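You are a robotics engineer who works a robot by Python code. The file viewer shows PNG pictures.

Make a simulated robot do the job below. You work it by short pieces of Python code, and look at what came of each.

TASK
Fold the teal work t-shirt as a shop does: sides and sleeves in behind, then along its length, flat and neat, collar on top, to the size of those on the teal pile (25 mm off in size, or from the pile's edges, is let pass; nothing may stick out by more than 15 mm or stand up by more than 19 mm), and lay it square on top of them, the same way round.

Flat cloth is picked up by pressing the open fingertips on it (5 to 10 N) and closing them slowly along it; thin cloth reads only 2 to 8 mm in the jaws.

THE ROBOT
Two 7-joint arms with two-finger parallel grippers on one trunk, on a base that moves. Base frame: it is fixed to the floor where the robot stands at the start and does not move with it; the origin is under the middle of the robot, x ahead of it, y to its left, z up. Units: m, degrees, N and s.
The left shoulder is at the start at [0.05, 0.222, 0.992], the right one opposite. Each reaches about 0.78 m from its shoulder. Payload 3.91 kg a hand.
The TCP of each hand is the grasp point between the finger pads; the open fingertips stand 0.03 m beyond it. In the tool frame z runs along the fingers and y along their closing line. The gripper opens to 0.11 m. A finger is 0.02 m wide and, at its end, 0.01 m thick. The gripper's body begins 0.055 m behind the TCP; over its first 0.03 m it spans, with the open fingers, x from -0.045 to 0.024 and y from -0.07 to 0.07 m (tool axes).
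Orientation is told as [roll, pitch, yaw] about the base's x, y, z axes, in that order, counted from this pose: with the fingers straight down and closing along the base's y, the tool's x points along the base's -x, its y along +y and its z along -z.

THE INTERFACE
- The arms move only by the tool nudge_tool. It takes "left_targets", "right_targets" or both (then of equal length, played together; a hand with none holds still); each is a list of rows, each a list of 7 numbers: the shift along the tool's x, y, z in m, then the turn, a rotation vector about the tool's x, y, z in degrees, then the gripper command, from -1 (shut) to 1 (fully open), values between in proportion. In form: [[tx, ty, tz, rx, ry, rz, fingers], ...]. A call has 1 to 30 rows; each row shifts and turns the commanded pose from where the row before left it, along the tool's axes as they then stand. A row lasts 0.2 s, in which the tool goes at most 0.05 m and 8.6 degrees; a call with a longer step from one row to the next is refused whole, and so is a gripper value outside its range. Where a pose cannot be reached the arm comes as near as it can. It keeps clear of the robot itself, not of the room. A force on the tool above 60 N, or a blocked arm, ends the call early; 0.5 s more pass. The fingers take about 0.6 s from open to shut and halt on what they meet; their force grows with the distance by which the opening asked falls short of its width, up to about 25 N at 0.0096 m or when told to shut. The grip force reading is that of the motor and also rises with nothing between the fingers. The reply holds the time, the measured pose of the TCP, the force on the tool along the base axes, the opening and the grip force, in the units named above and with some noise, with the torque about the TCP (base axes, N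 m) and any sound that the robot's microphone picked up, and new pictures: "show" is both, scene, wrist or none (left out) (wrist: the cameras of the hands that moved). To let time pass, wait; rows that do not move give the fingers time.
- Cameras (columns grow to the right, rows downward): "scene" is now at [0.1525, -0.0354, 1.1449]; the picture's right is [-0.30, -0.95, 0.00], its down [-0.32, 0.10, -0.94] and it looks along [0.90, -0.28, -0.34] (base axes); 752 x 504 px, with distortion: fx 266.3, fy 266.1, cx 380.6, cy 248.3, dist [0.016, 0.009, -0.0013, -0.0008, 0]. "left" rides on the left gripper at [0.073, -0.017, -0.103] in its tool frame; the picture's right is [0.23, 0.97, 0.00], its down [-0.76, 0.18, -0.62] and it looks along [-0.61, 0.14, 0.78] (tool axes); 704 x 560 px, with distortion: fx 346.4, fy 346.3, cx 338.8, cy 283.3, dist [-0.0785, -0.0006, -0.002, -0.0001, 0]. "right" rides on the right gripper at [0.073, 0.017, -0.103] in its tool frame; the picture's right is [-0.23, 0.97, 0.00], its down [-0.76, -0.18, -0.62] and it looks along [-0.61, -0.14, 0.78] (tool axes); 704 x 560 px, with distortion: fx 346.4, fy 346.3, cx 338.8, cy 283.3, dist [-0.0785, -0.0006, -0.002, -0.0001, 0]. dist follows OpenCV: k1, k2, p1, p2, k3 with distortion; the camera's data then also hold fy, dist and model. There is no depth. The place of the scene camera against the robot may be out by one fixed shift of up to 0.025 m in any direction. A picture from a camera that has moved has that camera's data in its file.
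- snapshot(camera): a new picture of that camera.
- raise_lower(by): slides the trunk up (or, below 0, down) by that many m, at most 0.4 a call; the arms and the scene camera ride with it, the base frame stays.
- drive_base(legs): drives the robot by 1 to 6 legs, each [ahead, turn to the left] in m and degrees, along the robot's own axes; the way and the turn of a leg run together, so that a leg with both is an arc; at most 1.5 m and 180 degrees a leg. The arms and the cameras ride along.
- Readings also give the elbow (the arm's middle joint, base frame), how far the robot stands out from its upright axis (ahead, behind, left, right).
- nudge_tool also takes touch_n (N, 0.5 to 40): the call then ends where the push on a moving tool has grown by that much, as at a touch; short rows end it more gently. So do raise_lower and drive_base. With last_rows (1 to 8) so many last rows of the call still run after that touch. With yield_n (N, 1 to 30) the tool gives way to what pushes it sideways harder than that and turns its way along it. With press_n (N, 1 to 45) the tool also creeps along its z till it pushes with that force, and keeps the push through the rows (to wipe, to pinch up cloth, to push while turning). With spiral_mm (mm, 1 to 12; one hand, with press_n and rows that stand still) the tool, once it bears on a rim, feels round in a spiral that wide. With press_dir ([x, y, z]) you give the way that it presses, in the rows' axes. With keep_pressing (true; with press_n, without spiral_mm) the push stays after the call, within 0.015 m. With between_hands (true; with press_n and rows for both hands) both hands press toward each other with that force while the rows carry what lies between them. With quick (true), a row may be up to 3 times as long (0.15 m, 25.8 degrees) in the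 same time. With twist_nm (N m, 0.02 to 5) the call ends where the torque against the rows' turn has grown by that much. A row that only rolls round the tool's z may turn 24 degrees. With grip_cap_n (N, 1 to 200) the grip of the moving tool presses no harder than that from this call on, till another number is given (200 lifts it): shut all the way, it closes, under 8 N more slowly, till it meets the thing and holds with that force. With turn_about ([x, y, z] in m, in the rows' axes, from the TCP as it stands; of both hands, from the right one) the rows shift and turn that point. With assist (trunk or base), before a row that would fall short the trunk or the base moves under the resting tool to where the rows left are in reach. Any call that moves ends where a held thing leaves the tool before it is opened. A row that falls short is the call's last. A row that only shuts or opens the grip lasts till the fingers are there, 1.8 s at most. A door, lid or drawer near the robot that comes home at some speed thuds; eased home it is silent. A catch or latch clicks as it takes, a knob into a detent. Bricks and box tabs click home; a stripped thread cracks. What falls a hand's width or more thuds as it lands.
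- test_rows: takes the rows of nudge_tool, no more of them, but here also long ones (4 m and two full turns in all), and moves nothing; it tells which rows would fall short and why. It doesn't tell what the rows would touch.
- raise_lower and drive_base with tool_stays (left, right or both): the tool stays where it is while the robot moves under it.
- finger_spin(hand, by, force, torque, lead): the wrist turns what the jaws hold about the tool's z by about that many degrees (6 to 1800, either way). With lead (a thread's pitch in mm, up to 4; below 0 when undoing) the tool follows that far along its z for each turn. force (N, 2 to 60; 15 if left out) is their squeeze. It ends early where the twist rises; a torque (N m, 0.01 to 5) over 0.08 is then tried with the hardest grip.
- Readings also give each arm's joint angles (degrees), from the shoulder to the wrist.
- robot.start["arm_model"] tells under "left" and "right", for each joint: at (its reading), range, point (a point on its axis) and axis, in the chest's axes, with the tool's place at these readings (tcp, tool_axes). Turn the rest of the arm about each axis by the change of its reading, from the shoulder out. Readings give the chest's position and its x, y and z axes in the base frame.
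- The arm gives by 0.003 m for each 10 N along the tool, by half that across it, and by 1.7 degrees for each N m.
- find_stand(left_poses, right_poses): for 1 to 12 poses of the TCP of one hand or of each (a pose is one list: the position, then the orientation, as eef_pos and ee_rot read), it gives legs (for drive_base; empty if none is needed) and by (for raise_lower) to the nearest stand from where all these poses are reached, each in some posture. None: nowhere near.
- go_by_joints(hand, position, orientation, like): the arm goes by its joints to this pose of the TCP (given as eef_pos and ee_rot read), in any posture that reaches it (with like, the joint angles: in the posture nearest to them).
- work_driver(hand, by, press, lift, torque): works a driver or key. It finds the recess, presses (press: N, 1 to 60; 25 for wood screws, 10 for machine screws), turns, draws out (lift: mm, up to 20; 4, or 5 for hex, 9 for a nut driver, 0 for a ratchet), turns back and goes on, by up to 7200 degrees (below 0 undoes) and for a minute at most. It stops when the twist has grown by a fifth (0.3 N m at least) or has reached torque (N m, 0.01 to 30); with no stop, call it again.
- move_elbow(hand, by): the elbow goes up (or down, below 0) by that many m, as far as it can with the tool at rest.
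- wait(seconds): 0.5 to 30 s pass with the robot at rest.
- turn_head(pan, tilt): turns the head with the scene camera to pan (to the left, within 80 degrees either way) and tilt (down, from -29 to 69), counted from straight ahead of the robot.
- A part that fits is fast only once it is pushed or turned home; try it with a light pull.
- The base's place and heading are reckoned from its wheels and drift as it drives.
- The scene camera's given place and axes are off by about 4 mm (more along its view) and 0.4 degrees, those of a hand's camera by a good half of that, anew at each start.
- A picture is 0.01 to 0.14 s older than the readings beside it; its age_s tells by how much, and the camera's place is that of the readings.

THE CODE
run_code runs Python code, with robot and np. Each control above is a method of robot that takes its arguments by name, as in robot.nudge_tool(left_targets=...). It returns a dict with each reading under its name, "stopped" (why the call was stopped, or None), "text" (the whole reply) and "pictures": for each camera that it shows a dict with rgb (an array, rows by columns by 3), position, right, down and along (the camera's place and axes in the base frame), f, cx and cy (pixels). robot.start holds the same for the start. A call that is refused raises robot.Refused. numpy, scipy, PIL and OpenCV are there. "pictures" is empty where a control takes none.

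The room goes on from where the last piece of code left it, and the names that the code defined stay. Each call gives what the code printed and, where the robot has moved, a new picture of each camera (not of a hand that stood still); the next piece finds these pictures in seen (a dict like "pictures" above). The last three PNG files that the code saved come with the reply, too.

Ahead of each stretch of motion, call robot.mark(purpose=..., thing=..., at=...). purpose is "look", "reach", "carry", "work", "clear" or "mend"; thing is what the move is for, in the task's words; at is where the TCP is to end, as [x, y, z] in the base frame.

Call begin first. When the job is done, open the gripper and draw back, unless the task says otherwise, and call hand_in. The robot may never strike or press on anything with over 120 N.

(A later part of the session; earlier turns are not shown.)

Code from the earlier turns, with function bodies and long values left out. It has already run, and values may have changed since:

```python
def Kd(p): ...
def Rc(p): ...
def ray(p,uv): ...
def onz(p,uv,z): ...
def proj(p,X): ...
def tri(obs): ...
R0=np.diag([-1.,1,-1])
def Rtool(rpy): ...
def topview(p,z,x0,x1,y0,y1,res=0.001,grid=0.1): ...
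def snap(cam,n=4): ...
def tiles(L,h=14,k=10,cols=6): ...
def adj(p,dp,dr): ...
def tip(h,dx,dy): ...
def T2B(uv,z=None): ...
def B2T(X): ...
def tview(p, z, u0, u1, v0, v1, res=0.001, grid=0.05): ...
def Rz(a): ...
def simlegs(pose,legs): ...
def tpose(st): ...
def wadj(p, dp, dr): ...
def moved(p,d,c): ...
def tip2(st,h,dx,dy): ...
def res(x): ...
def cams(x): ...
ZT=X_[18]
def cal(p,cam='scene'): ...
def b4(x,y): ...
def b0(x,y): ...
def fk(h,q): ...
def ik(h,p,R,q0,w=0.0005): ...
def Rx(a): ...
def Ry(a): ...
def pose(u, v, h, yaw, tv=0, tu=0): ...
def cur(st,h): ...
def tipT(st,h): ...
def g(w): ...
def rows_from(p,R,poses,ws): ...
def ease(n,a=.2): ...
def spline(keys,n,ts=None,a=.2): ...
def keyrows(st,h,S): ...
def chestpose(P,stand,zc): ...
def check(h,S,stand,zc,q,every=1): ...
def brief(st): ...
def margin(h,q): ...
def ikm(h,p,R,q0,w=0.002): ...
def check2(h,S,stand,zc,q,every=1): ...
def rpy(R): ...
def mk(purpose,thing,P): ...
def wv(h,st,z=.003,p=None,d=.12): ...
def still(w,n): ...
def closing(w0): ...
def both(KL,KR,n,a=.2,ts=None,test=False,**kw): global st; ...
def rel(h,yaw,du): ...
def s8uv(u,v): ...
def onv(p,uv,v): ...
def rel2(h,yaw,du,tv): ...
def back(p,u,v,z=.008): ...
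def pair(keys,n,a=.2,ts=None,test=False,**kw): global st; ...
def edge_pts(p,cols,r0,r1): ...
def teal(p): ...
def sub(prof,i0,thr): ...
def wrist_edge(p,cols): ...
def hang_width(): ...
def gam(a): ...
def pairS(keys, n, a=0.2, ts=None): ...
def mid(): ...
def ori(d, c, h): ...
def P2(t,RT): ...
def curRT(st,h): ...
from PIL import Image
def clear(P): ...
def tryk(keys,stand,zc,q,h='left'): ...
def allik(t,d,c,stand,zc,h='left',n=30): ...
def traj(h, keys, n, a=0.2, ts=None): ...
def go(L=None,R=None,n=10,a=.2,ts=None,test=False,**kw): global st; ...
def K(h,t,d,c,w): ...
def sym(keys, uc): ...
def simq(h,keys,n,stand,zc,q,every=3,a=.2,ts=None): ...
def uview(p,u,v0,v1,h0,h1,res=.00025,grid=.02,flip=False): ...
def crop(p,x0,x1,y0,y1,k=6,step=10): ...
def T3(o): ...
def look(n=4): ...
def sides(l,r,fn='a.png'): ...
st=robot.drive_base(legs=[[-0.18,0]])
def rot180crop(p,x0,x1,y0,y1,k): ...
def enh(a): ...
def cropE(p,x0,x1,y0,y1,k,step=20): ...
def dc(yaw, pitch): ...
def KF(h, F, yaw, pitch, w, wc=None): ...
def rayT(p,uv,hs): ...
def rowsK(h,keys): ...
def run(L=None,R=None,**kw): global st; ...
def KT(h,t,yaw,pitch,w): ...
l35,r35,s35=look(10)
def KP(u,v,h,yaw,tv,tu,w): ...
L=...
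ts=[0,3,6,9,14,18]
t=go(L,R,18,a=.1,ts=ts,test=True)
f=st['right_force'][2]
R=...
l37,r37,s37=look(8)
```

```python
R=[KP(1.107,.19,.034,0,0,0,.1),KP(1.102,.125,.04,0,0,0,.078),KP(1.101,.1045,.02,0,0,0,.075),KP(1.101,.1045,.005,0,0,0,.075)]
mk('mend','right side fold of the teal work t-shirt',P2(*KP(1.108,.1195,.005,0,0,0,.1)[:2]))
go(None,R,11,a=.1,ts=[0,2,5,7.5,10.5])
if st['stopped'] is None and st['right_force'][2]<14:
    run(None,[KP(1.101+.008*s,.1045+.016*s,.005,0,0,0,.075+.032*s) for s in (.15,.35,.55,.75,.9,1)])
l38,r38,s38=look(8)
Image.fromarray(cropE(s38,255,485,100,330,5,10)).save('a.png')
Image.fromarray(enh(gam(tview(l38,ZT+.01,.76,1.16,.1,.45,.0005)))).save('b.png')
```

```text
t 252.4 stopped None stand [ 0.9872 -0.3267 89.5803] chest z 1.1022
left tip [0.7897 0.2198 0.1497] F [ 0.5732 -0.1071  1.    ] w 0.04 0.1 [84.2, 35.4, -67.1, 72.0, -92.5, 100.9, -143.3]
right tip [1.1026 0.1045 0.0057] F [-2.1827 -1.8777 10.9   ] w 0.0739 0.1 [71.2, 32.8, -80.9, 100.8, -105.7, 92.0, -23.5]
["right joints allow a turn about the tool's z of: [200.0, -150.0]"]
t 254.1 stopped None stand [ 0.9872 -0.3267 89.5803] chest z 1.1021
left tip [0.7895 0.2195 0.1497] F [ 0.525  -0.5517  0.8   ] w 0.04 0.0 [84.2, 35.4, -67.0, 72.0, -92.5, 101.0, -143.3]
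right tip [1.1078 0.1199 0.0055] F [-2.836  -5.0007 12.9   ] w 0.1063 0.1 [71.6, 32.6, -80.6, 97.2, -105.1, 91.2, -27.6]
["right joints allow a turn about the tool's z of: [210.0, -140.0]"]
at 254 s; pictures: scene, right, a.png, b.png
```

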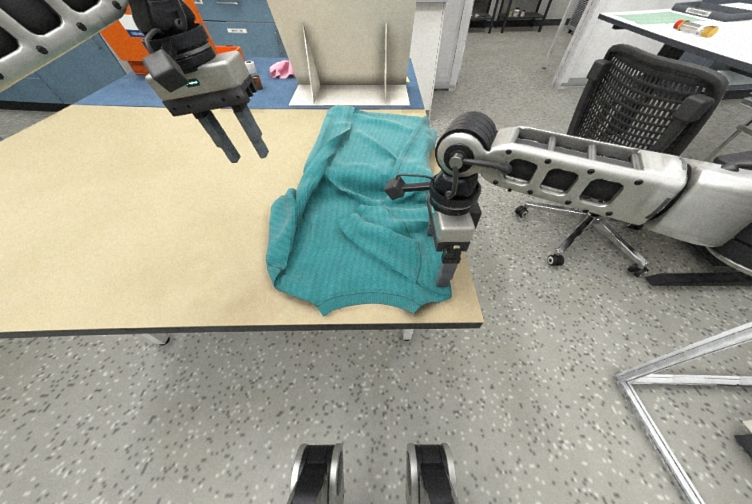

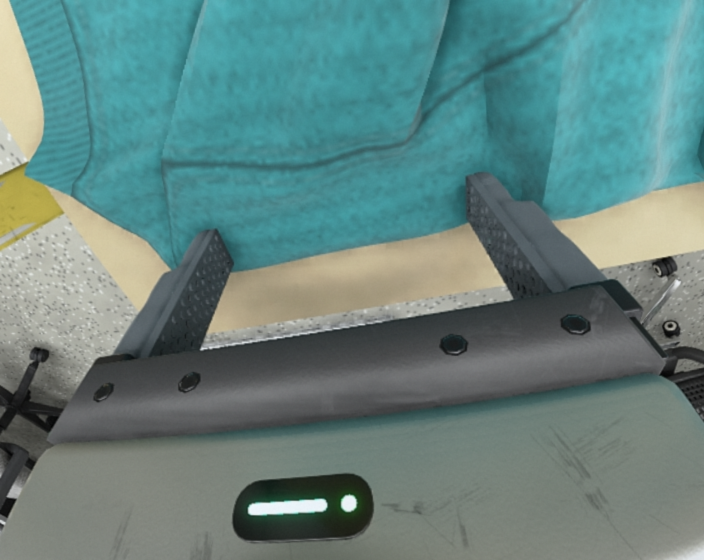

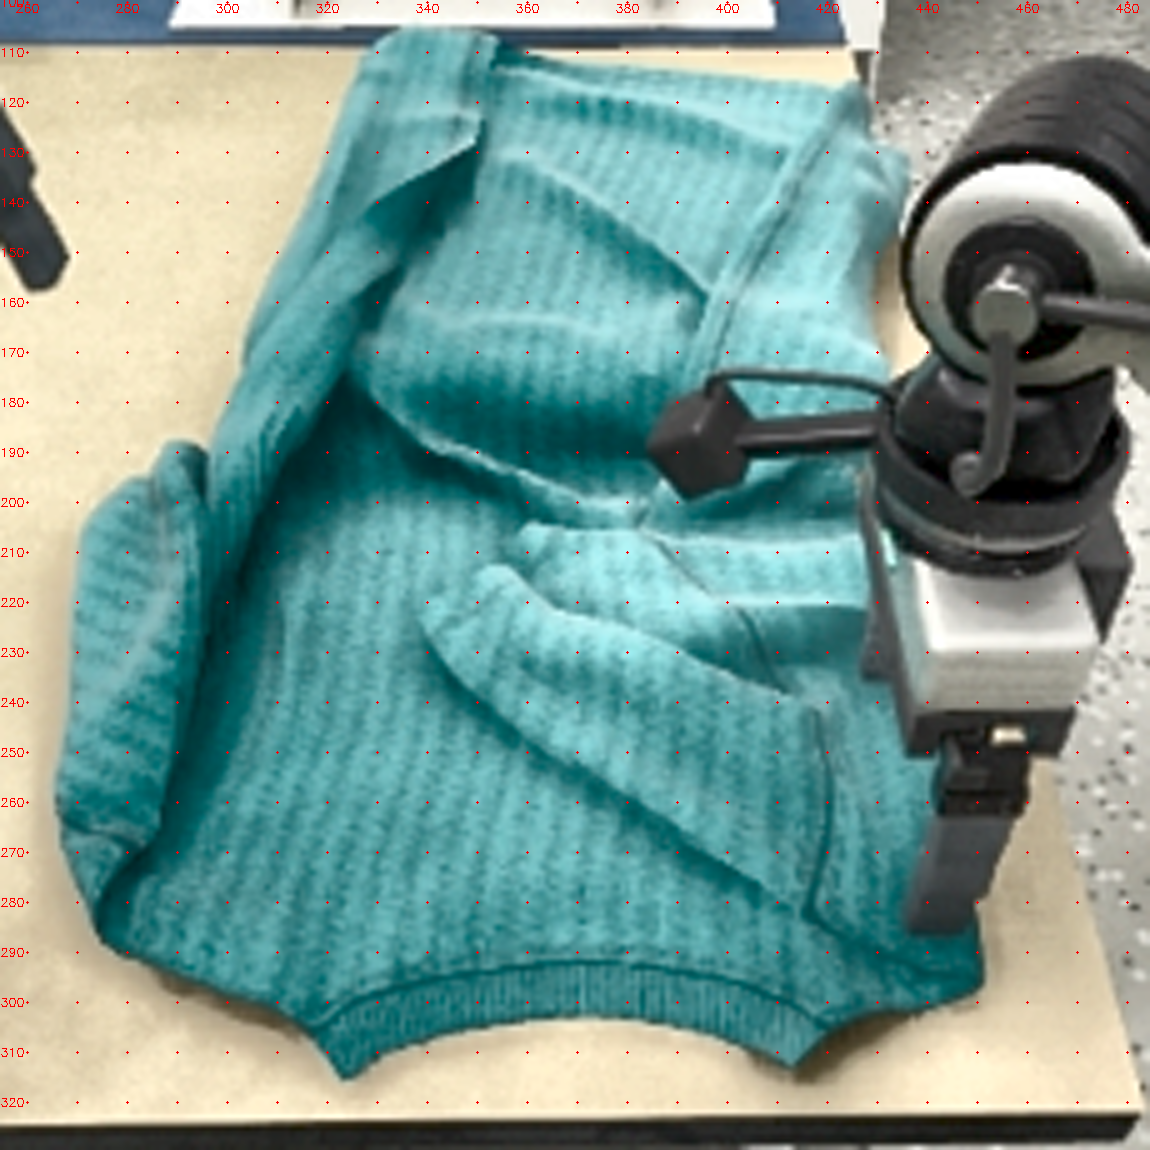

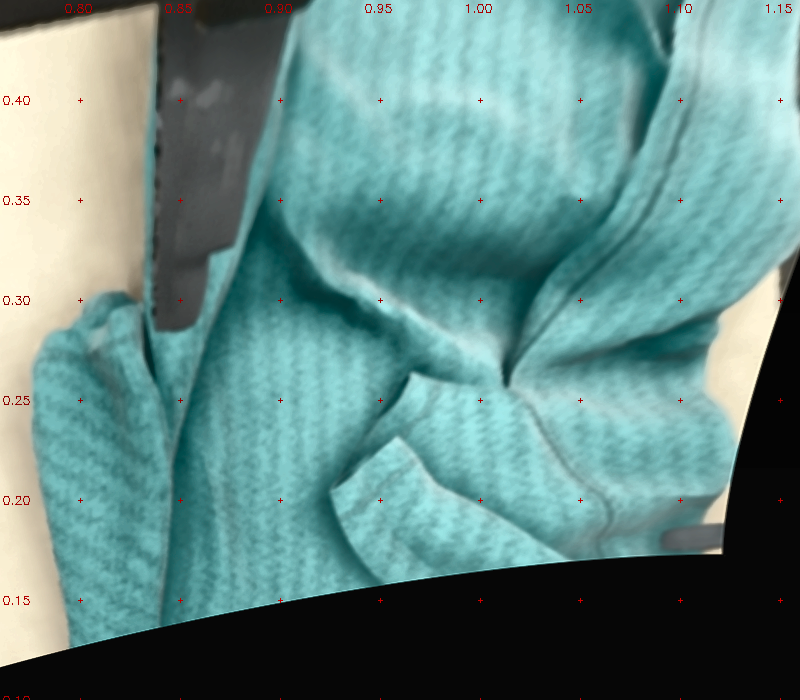

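```python
def dc2(yaw,pitch):
    d,c=dc(yaw,pitch); return d,-c      # camera on the far side
def KF2(h,F,yaw,pitch,w,wc=None):
    d,c=dc2(yaw,pitch); m=np.array([1,1,1]) if h=='left' else np.array([-1,1,1])
    return K(h,np.array(F)+c*m*(w if wc is None else wc)/2,d,c,w)
def KT2(h,t,yaw,pitch,w): return K(h,t,*dc2(yaw,pitch),w)
R=[KP(1.107,.125,.05,-3,0,-2,.1),KP(1.02,.19,.1,-45,0,-22,.06),KF2('right',(.875,.255,.04),0,45,.035)]
L=[KT('left',(.77,.22,.15),0,78,.04),KT('left',(.70,.22,.15),0,70,.04),KT('left',(.66,.22,.14),0,62,.04)]
ts=[0,2.5,10,18]
t=go(L,R,20,a=.15,ts=ts,test=True); print(t); q=simq('right',R,20,[.9872,-.3267,89.58],1.102,st['right_joint angles'],every=5,a=.15,ts=ts)
if 'every row' in t:
    mk('mend','left sleeve of the teal work t-shirt',P2(*R[-1][:2]))
    go(L,R,20,a=.15,ts=ts)
    l39,r39,s39=look(8)
    Image.fromarray(cropE(r39,180,520,20,350,3.2)).save('a.png')
    Image.fromarray(cropE(l39,100,480,0,350,3)).save('b.png')
```

```text
left_targets max step 0.011 1.1
right_targets max step 0.025 6.5
every row is in reach
0 [ 83.  33. -95.  97. -96.  82. -26.] 0.0 0.0 0.095 0.119
5 [ 94.  34. -97.  93. -81.  78. -16.] 0.0 0.0 0.147 0.19
10 [ 90.  25. -91.  78. -76.  72.   6.] 0.0 0.0 0.148 0.218
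15 [ 82.   9. -84.  53. -69.  67.  20.] 0.0 0.0 0.101 0.172
19 [ 77.  -5. -80.  31. -65.  62.  23.] 0.0 0.0 0.063 0.121
t 258.6 stopped None stand [ 0.9872 -0.3267 89.5803] chest z 1.1021
left tip [0.6605 0.2217 0.1404] F [ 0.5598 -0.6454  2.1   ] w 0.04 0.2 [79.0, 47.5, -59.2, 54.9, -81.3, 100.6, -170.8]
right tip [0.8645 0.2564 0.0474] F [ 1.7489  1.6098 -0.3   ] w 0.035 0.1 [71.1, -6.1, -60.5, 32.4, -86.4, 66.7, 25.0]
["left joints allow a turn about the tool's z of: [0.0, -340.0]", "right joints allow a turn about the tool's z of: [140.0, -190.0]"]
at 259 s; pictures: scene, right, left, a.png, b.png
```

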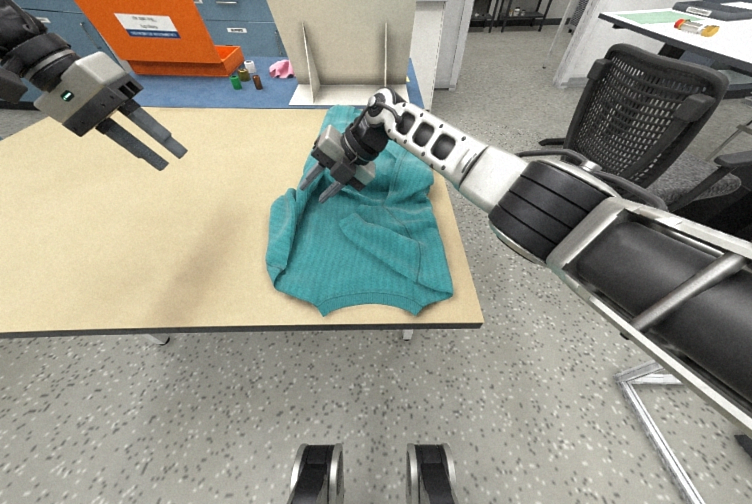

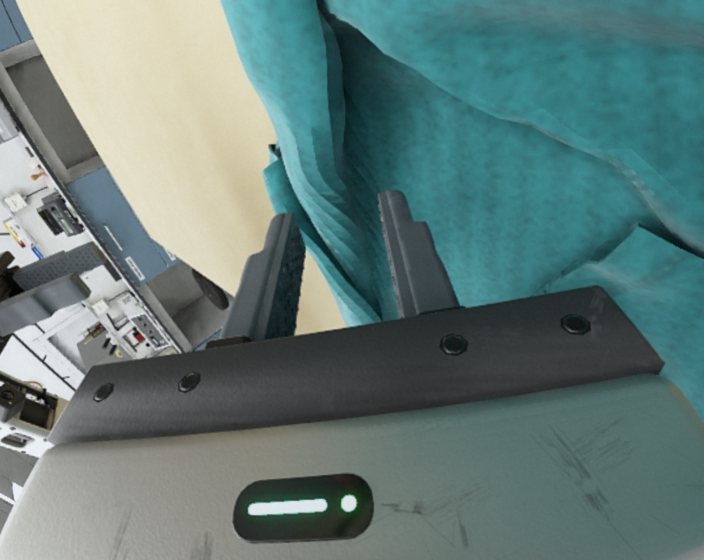

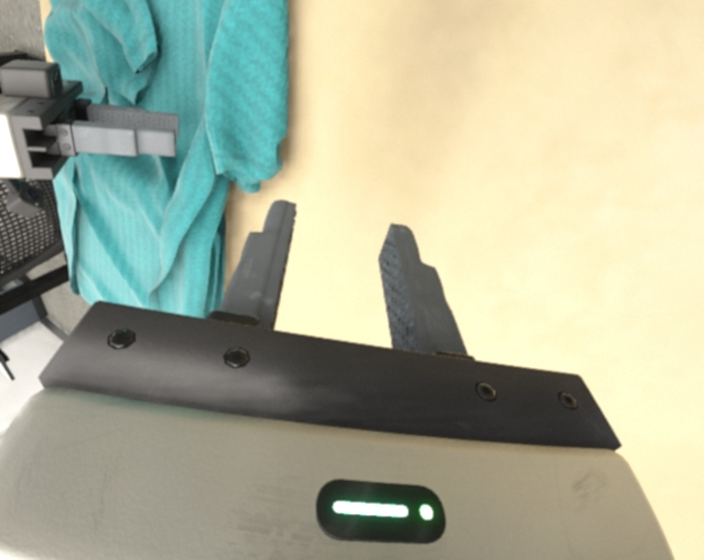

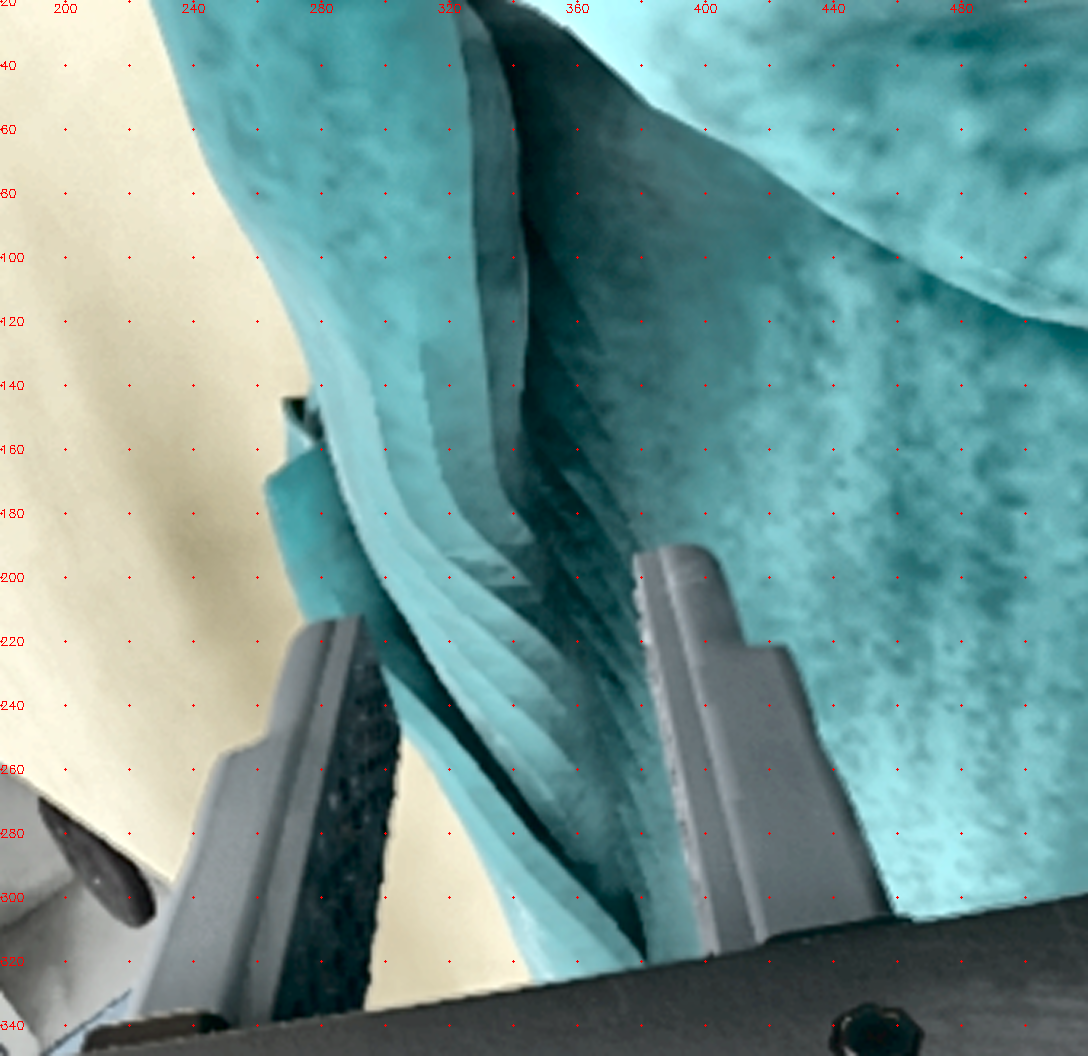

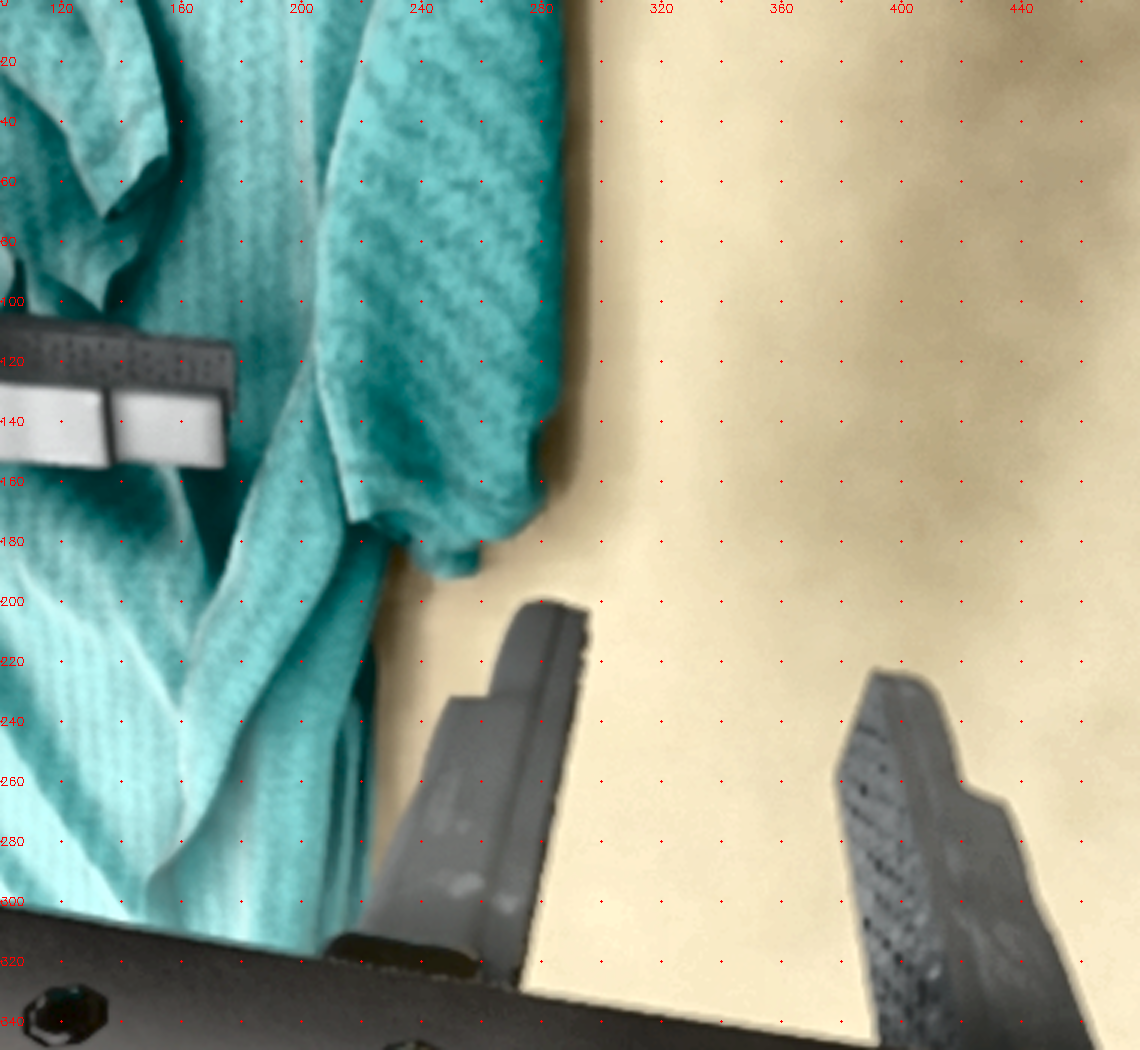

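```python
print('fin corner',T3([(l39,(216,173)),(r39,(263,172))]),T3([(l39,(216,173)),(r39,(263,172)),(s39,(294,188.5))]))
print('low cuff',T3([(l39,(250,191)),(r39,(270,144))]))
print(rayT(r39,(280,158),[.02,.025,.03,.035,.04]))
print('fin ridge',rayT(r39,(274,212),[.03,.035,.04,.045]),rayT(l39,(208,140),[.03,.035,.04,.045]))
print('flap ridge',rayT(r39,(300,203),[.02,.03,.04]),rayT(l39,(196,140),[.02,.03,.04]))
Image.fromarray(np.hstack([cropE(r39,240,340,125,260,7,10),cropE(l39,180,290,100,235,7,10)])).save('a.png')
```

```text
fin corner (array([0.817 , 0.2752, 0.0477]), [0.0017, 0.0017]) (array([0.8214, 0.2765, 0.046 ]), [0.0032, 0.0035, 0.0038])
low cuff (array([0.7954, 0.2843, 0.0281]), [0.0062, 0.0062])
[[0.7921 0.2674 0.02  ]
 [0.8003 0.2701 0.025 ]
 [0.8086 0.2729 0.03  ]
 [0.8168 0.2756 0.035 ]
 [0.825  0.2783 0.04  ]]
fin ridge [[0.7795 0.234  0.03  ]
 [0.7892 0.2387 0.035 ]
 [0.7989 0.2434 0.04  ]
 [0.8086 0.248  0.045 ]] [[0.8434 0.2599 0.03  ]
 [0.8385 0.2575 0.035 ]
 [0.8336 0.2552 0.04  ]
 [0.8288 0.2528 0.045 ]]
flap ridge [[0.7975 0.2386 0.02  ]
 [0.8135 0.2467 0.03  ]
 [0.8295 0.2547 0.04  ]] [[0.8685 0.2695 0.02  ]
 [0.8581 0.2645 0.03  ]
 [0.8477 0.2596 0.04  ]]
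at 259 s; pictures: a.png
```

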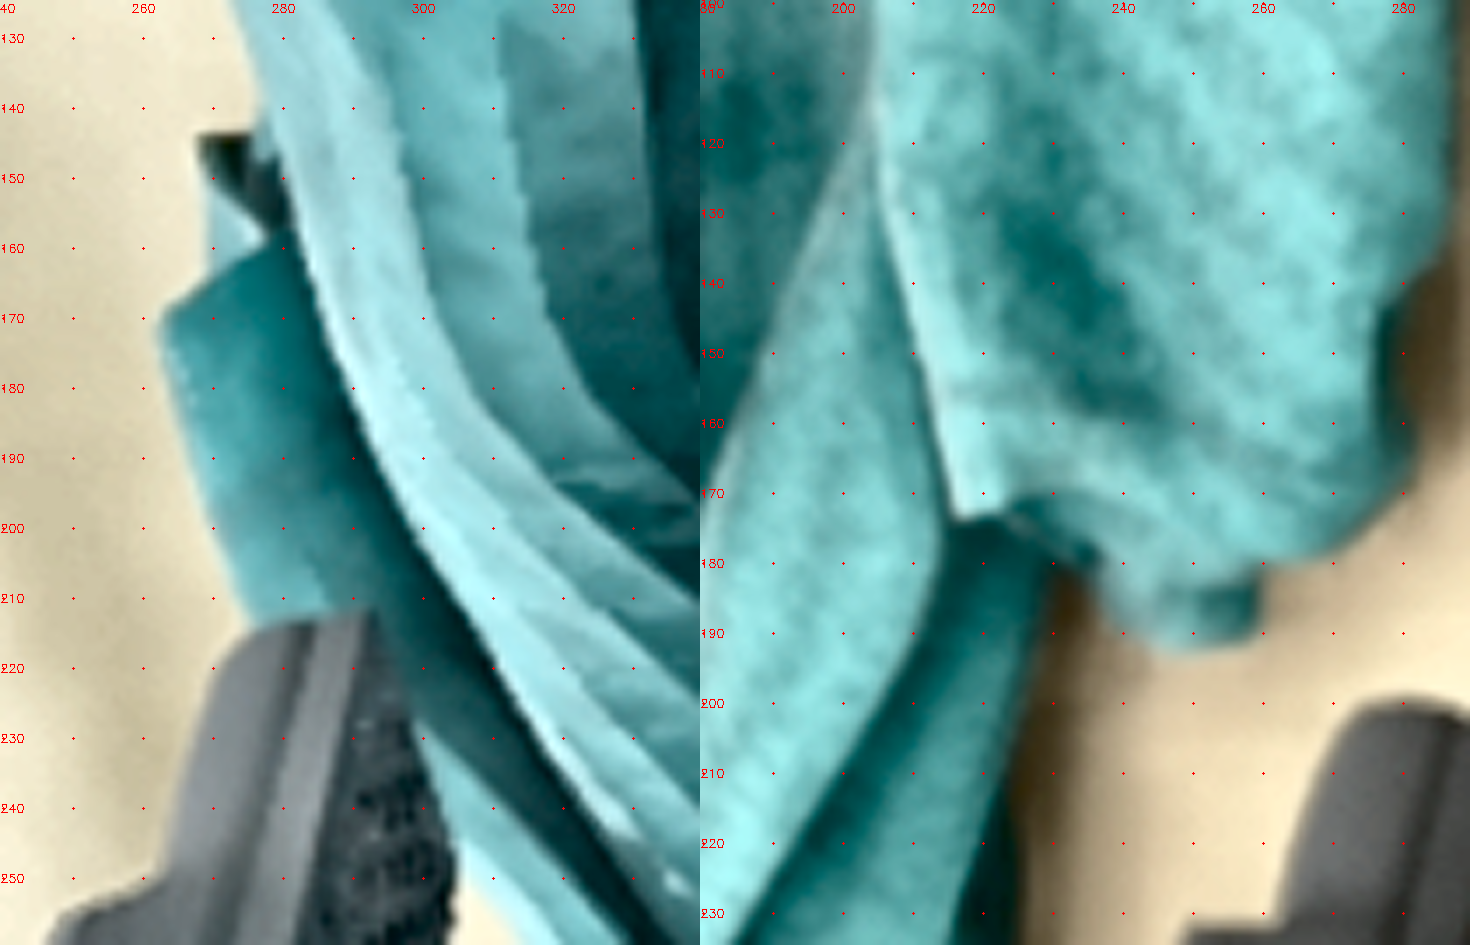

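```python
R=[KT2('right',(.95,.245,.1),0,47,.035),KT2('right',(1.12,.23,.15),0,50,.035),KT2('right',(1.2,.24,.15),0,50,.035),KT2('right',(1.22,.25,.15),0,50,.035)]
L=[KT('left',(.69,.23,.135),2,66,.035),KT('left',(.775,.262,.105),10,78,.022),KT('left',(.815,.277,.062),14,85,.02),KT('left',(.8195,.269,.036),15,85,.02)]
ts=[0,4,10,15,20]
t=go(L,R,20,a=.15,ts=ts,test=True); print(t)
if 'every row' in t:
    mk('mend','left sleeve of the teal work t-shirt',P2(*L[-1][:2]))
    go(L,R,20,a=.15,ts=ts)
    l40,r40,s40=look(8)
    Image.fromarray(cropE(l40,200,480,60,350,3.4)).save('a.png')
```

```text
left_targets max step 0.022 2.7
right_targets max step 0.038 0.6
every row is in reach
t 263.0 stopped None stand [ 0.9872 -0.3267 89.5803] chest z 1.1016
left tip [0.8198 0.2675 0.0357] F [ 0.6402 -1.149   0.6   ] w 0.0189 0.0 [77.9, 22.3, -74.1, 53.9, -101.9, 88.9, -134.9]
right tip [1.2203 0.2505 0.1505] F [ 0.9267  0.6643 -0.4   ] w 0.035 0.1 [76.4, 36.0, -52.1, 49.9, -78.1, 97.2, 13.5]
["left joints allow a turn about the tool's z of: [30.0, -310.0]", "right joints allow a turn about the tool's z of: [160.0, -180.0]"]
at 263 s; pictures: scene, right, left, a.png
```

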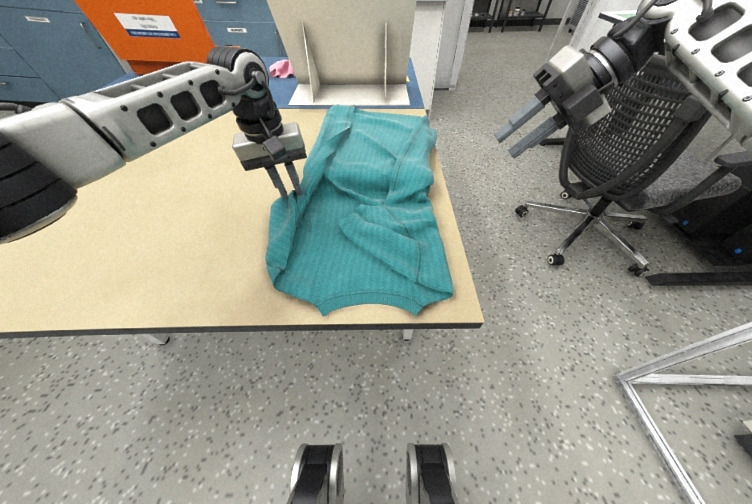

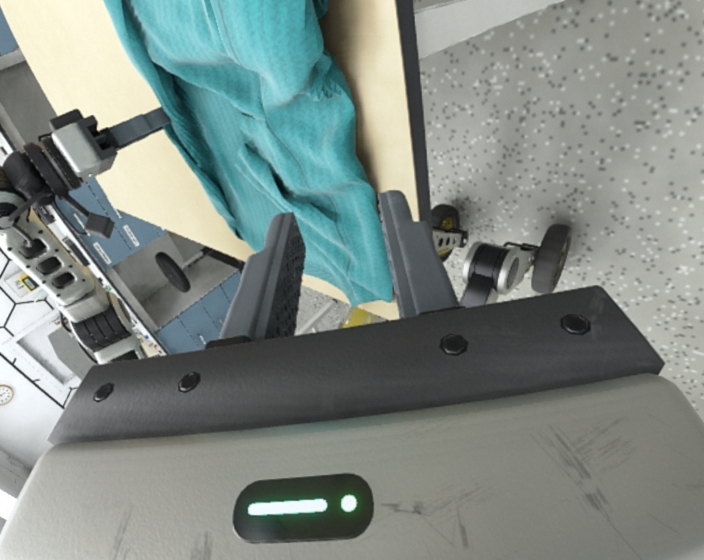

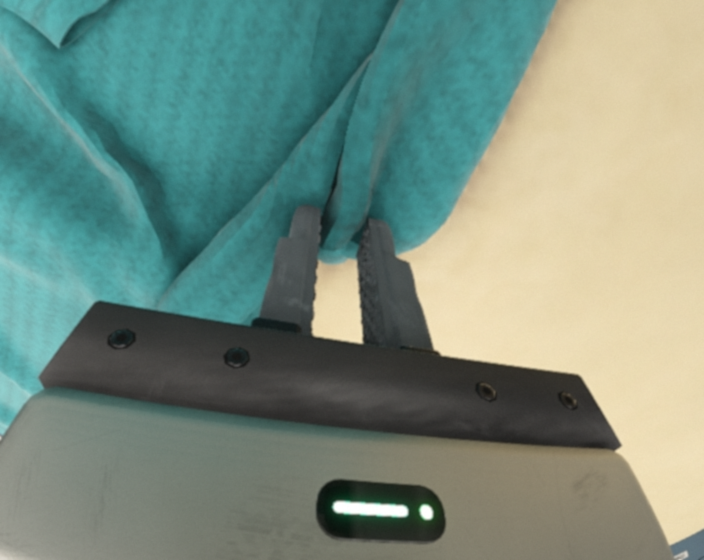

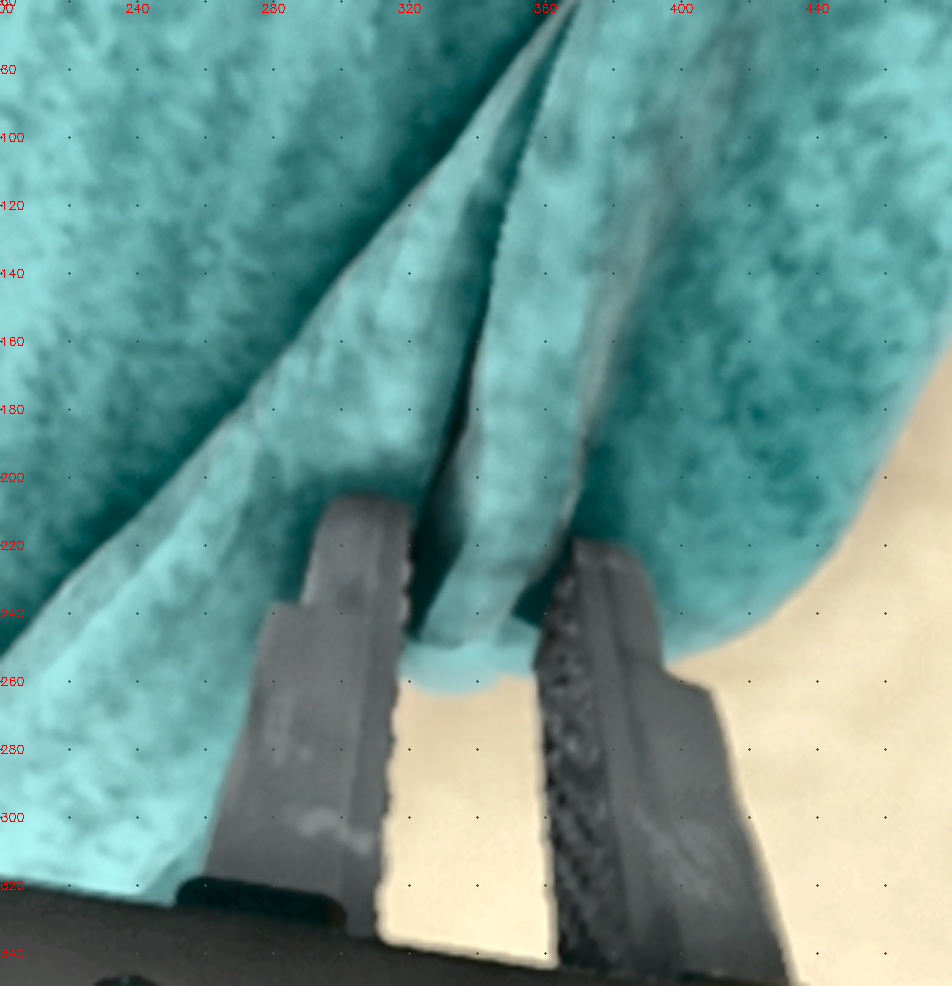

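```python
mk('mend','left sleeve of the teal work t-shirt',P2(*KT('left',(.8185,.263,.031),15,85,0)[:2]))
run([KT('left',(.819,.265,.033),15,85,.019),KT('left',(.8185,.263,.031),15,85,.019),KT('left',(.8185,.263,.031),15,85,.012),KT('left',(.8185,.263,.031),15,85,0)])
if st['left_width']>.0015:
    L=[KT('left',(.822,.245,.09),10,85,0),KT('left',(.835,.215,.16),5,85,0),KT('left',(.86,.195,.2),0,85,0)]
    mk('mend','left sleeve of the teal work t-shirt',P2(*L[-1][:2]))
    go(L,None,11)
l41,r41,s41=look(8)
Image.fromarray(cropE(s41,235,485,80,330,4.6,10)).save('a.png')
```

```text
t 269.3 stopped None stand [ 0.9872 -0.3267 89.5803] chest z 1.1016
left tip [0.8181 0.2634 0.0305] F [-0.2731 -1.2749  0.5   ] w 0.0033 3.2 [77.1, 23.6, -74.5, 56.6, -102.5, 88.3, -133.5]
right tip [1.2202 0.2505 0.1506] F [ 0.9267  0.6643 -0.4   ] w 0.035 0.0 [76.4, 36.0, -52.1, 49.9, -78.1, 97.1, 13.6]
["left joints allow a turn about the tool's z of: [30.0, -310.0]"]
t 272.0 stopped None stand [ 0.9872 -0.3267 89.5803] chest z 1.1025
left tip [0.859  0.1956 0.2003] F [ 0.541  0.841 -1.5  ] w 0.0031 2.5 [95.4, 27.6, -75.9, 74.7, -85.8, 103.5, -130.8]
right tip [1.2202 0.2507 0.1504] F [ 1.2857 -0.5892  0.9   ] w 0.035 0.0 [76.2, 36.0, -52.0, 49.9, -78.2, 97.1, 13.5]
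["left joints allow a turn about the tool's z of: [40.0, -300.0]"]
at 273 s; pictures: scene, left, a.png
```

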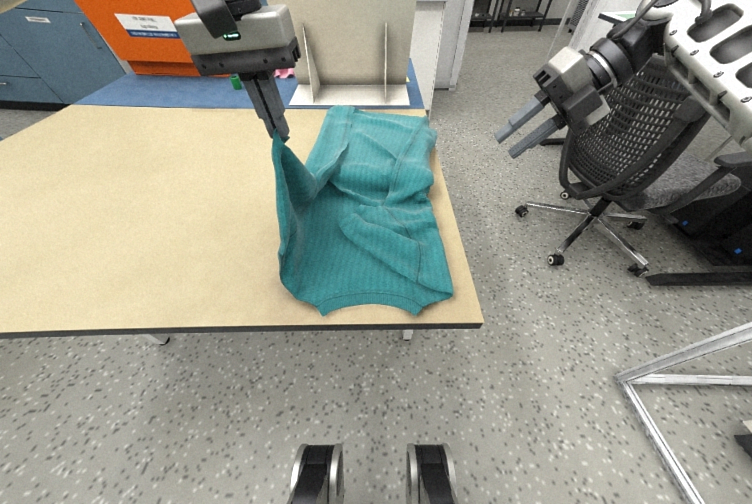

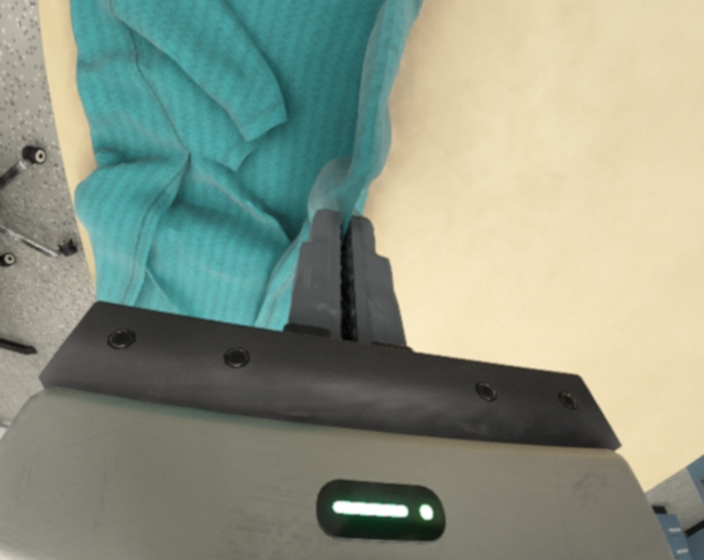

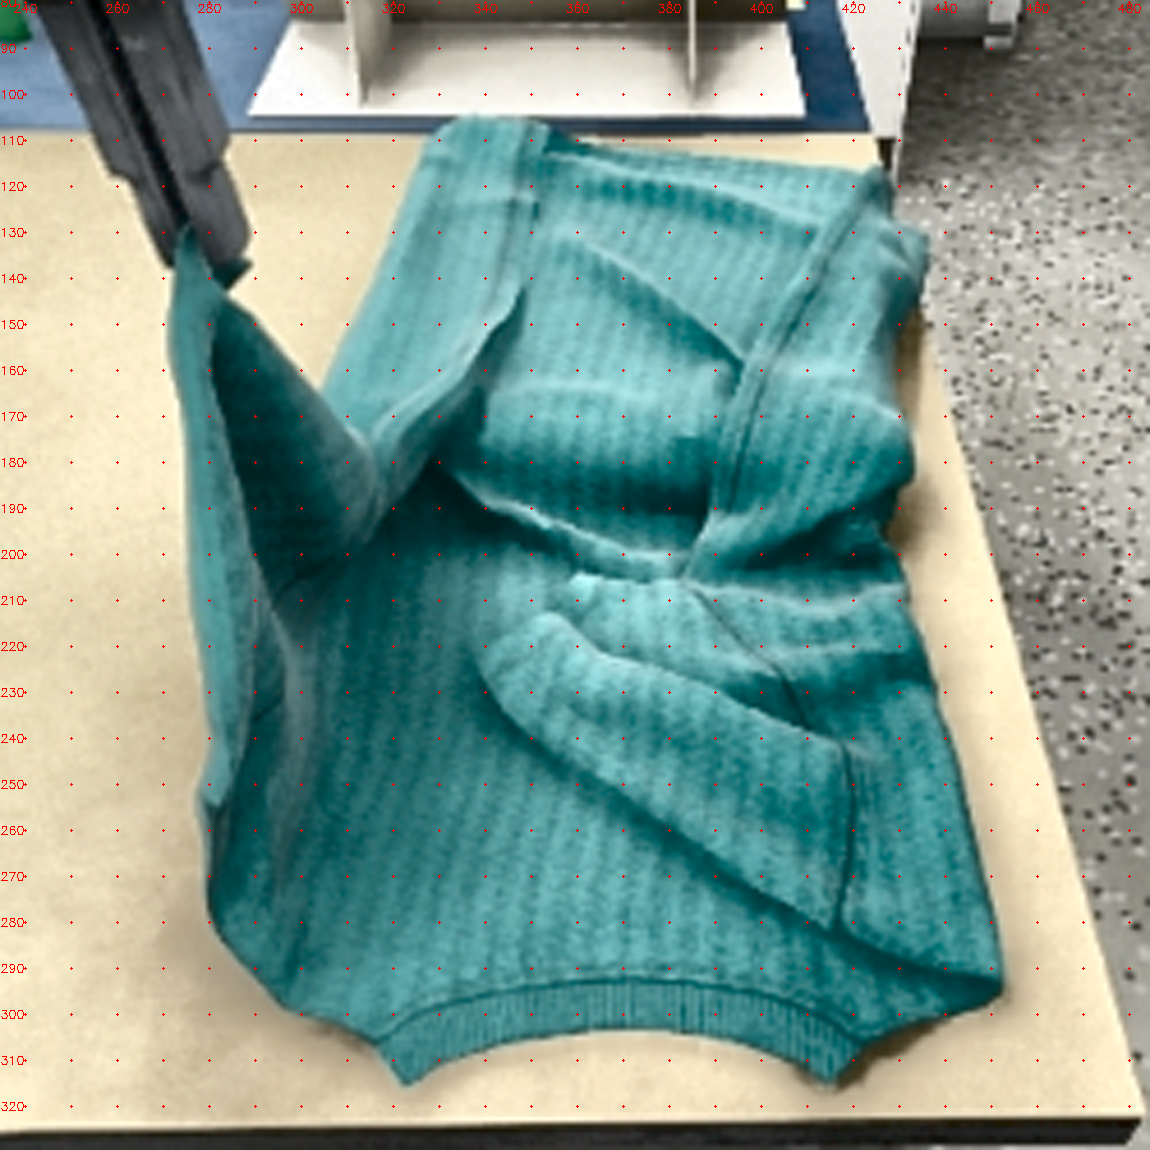

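```python
L=[KT('left',(.92,.192,.178),0,85,0),KT('left',(.99,.19,.115),0,85,0),KT('left',(1.04,.19,.04),0,85,0)]
mk('mend','left sleeve of the teal work t-shirt',P2(*L[-1][:2]))
go(L,None,13)
l42,r42,s42=look(8)
Image.fromarray(cropE(s42,255,485,100,330,5,10)).save('a.png')
Image.fromarray(enh(gam(tview(s42,ZT+.012,.75,1.22,-.03,.5,.0006)))).save('b.png')
```

```text
t 275.5 stopped None stand [ 0.9872 -0.3267 89.5803] chest z 1.1025
left tip [1.04   0.1898 0.0402] F [0.4928 0.3964 0.9   ] w 0.0033 2.7 [82.0, 0.7, -85.5, 59.4, -96.9, 85.2, -121.8]
right tip [1.2201 0.2507 0.1504] F [ 1.2857 -0.5892  0.9   ] w 0.035 0.1 [76.2, 36.0, -52.1, 49.9, -78.2, 97.1, 13.5]
["left joints allow a turn about the tool's z of: [50.0, -300.0]"]
at 276 s; pictures: scene, left, a.png, b.png
```

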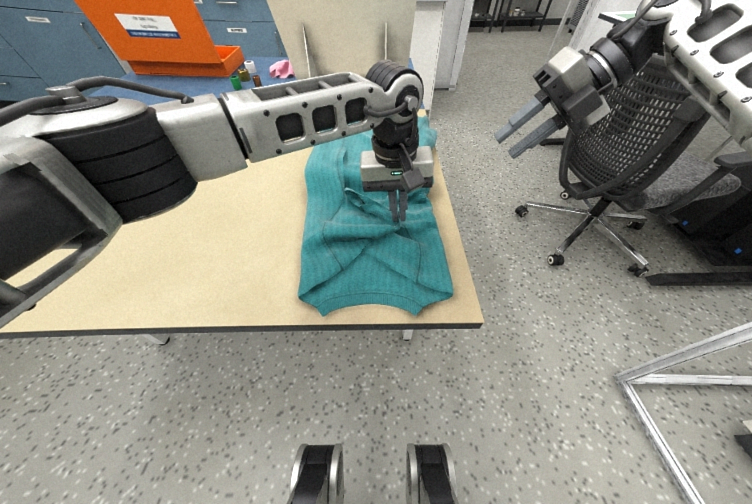

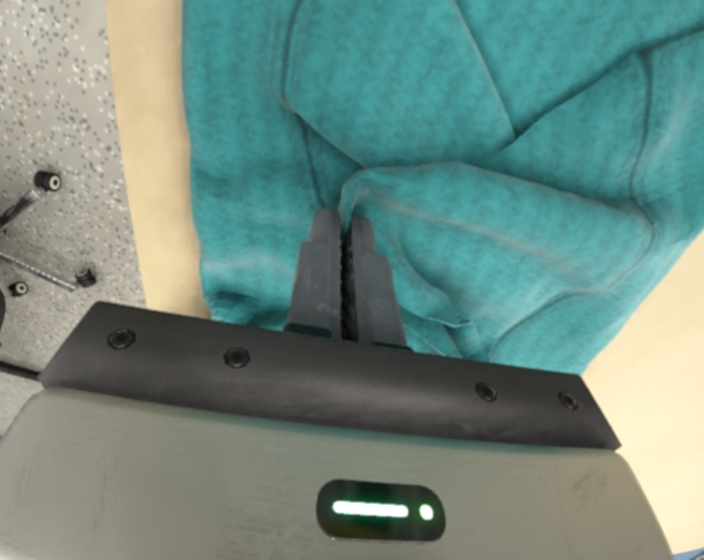

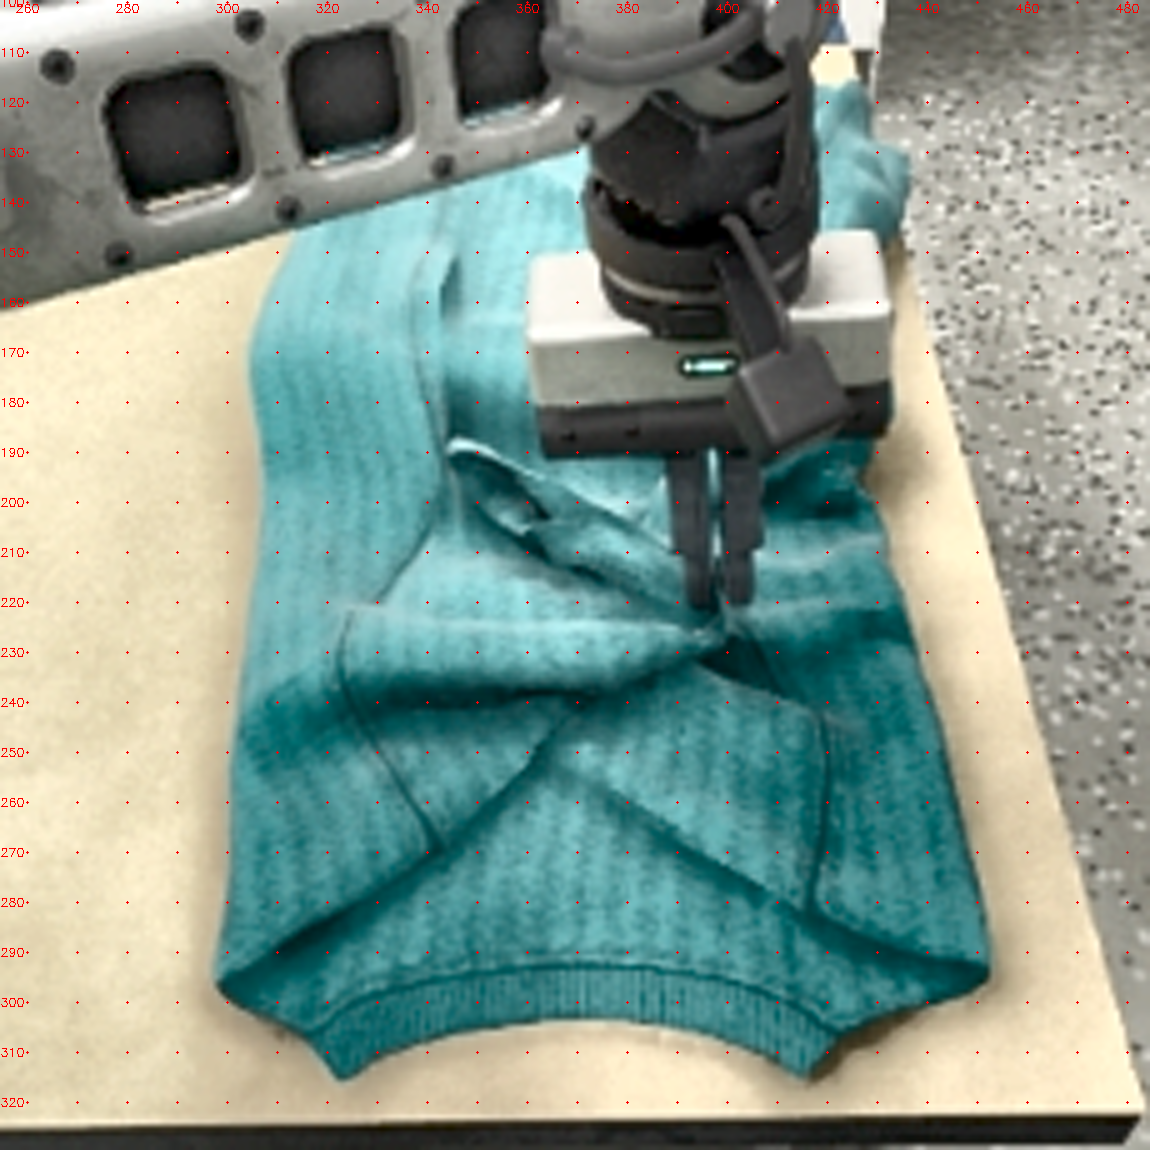

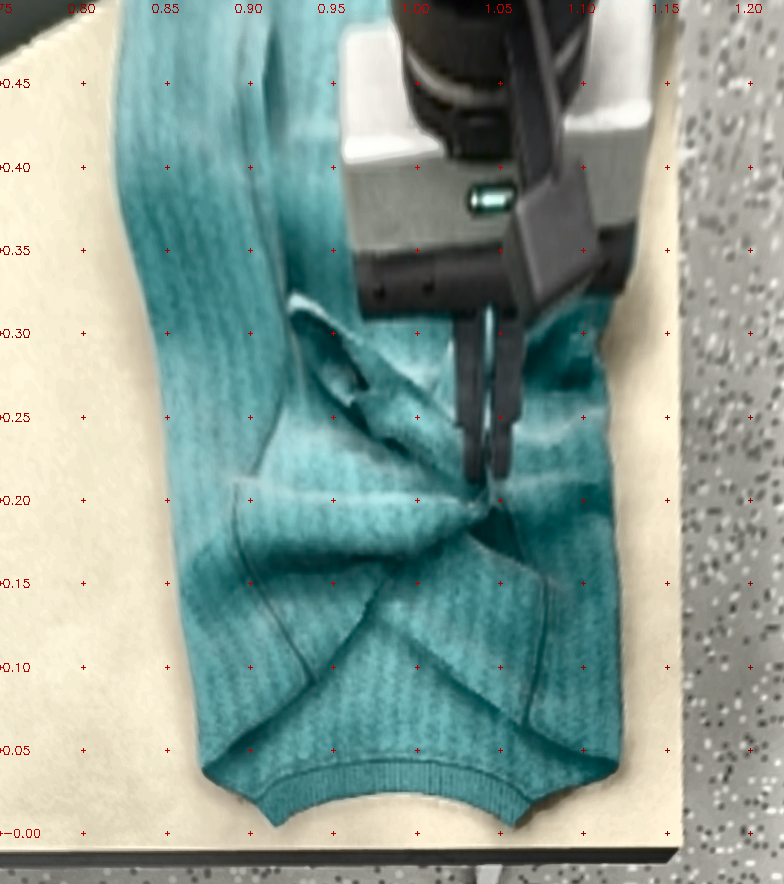

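```python
L=[KT('left',(1.06,.172,.04),0,85,0),KT('left',(1.073,.16,.024),0,85,0)]
mk('mend','left sleeve of the teal work t-shirt',P2(*L[-1][:2]))
go(L,None,6)
l43,r43,s43=look(8)
Image.fromarray(cropE(s43,255,485,100,330,5,10)).save('a.png')
```

```text
t 277.3 stopped None stand [ 0.9872 -0.3267 89.5803] chest z 1.1025
left tip [1.0734 0.1602 0.0242] F [ 0.8303 -0.2249  0.4   ] w 0.0033 2.9 [80.3, -2.9, -86.9, 61.2, -97.9, 84.1, -115.7]
right tip [1.2201 0.2507 0.1504] F [ 1.1919 -0.624   0.9   ] w 0.035 0.1 [76.2, 36.0, -52.0, 49.9, -78.2, 97.1, 13.5]
["left joints allow a turn about the tool's z of: [50.0, -290.0]"]
at 278 s; pictures: scene, left, a.png
```

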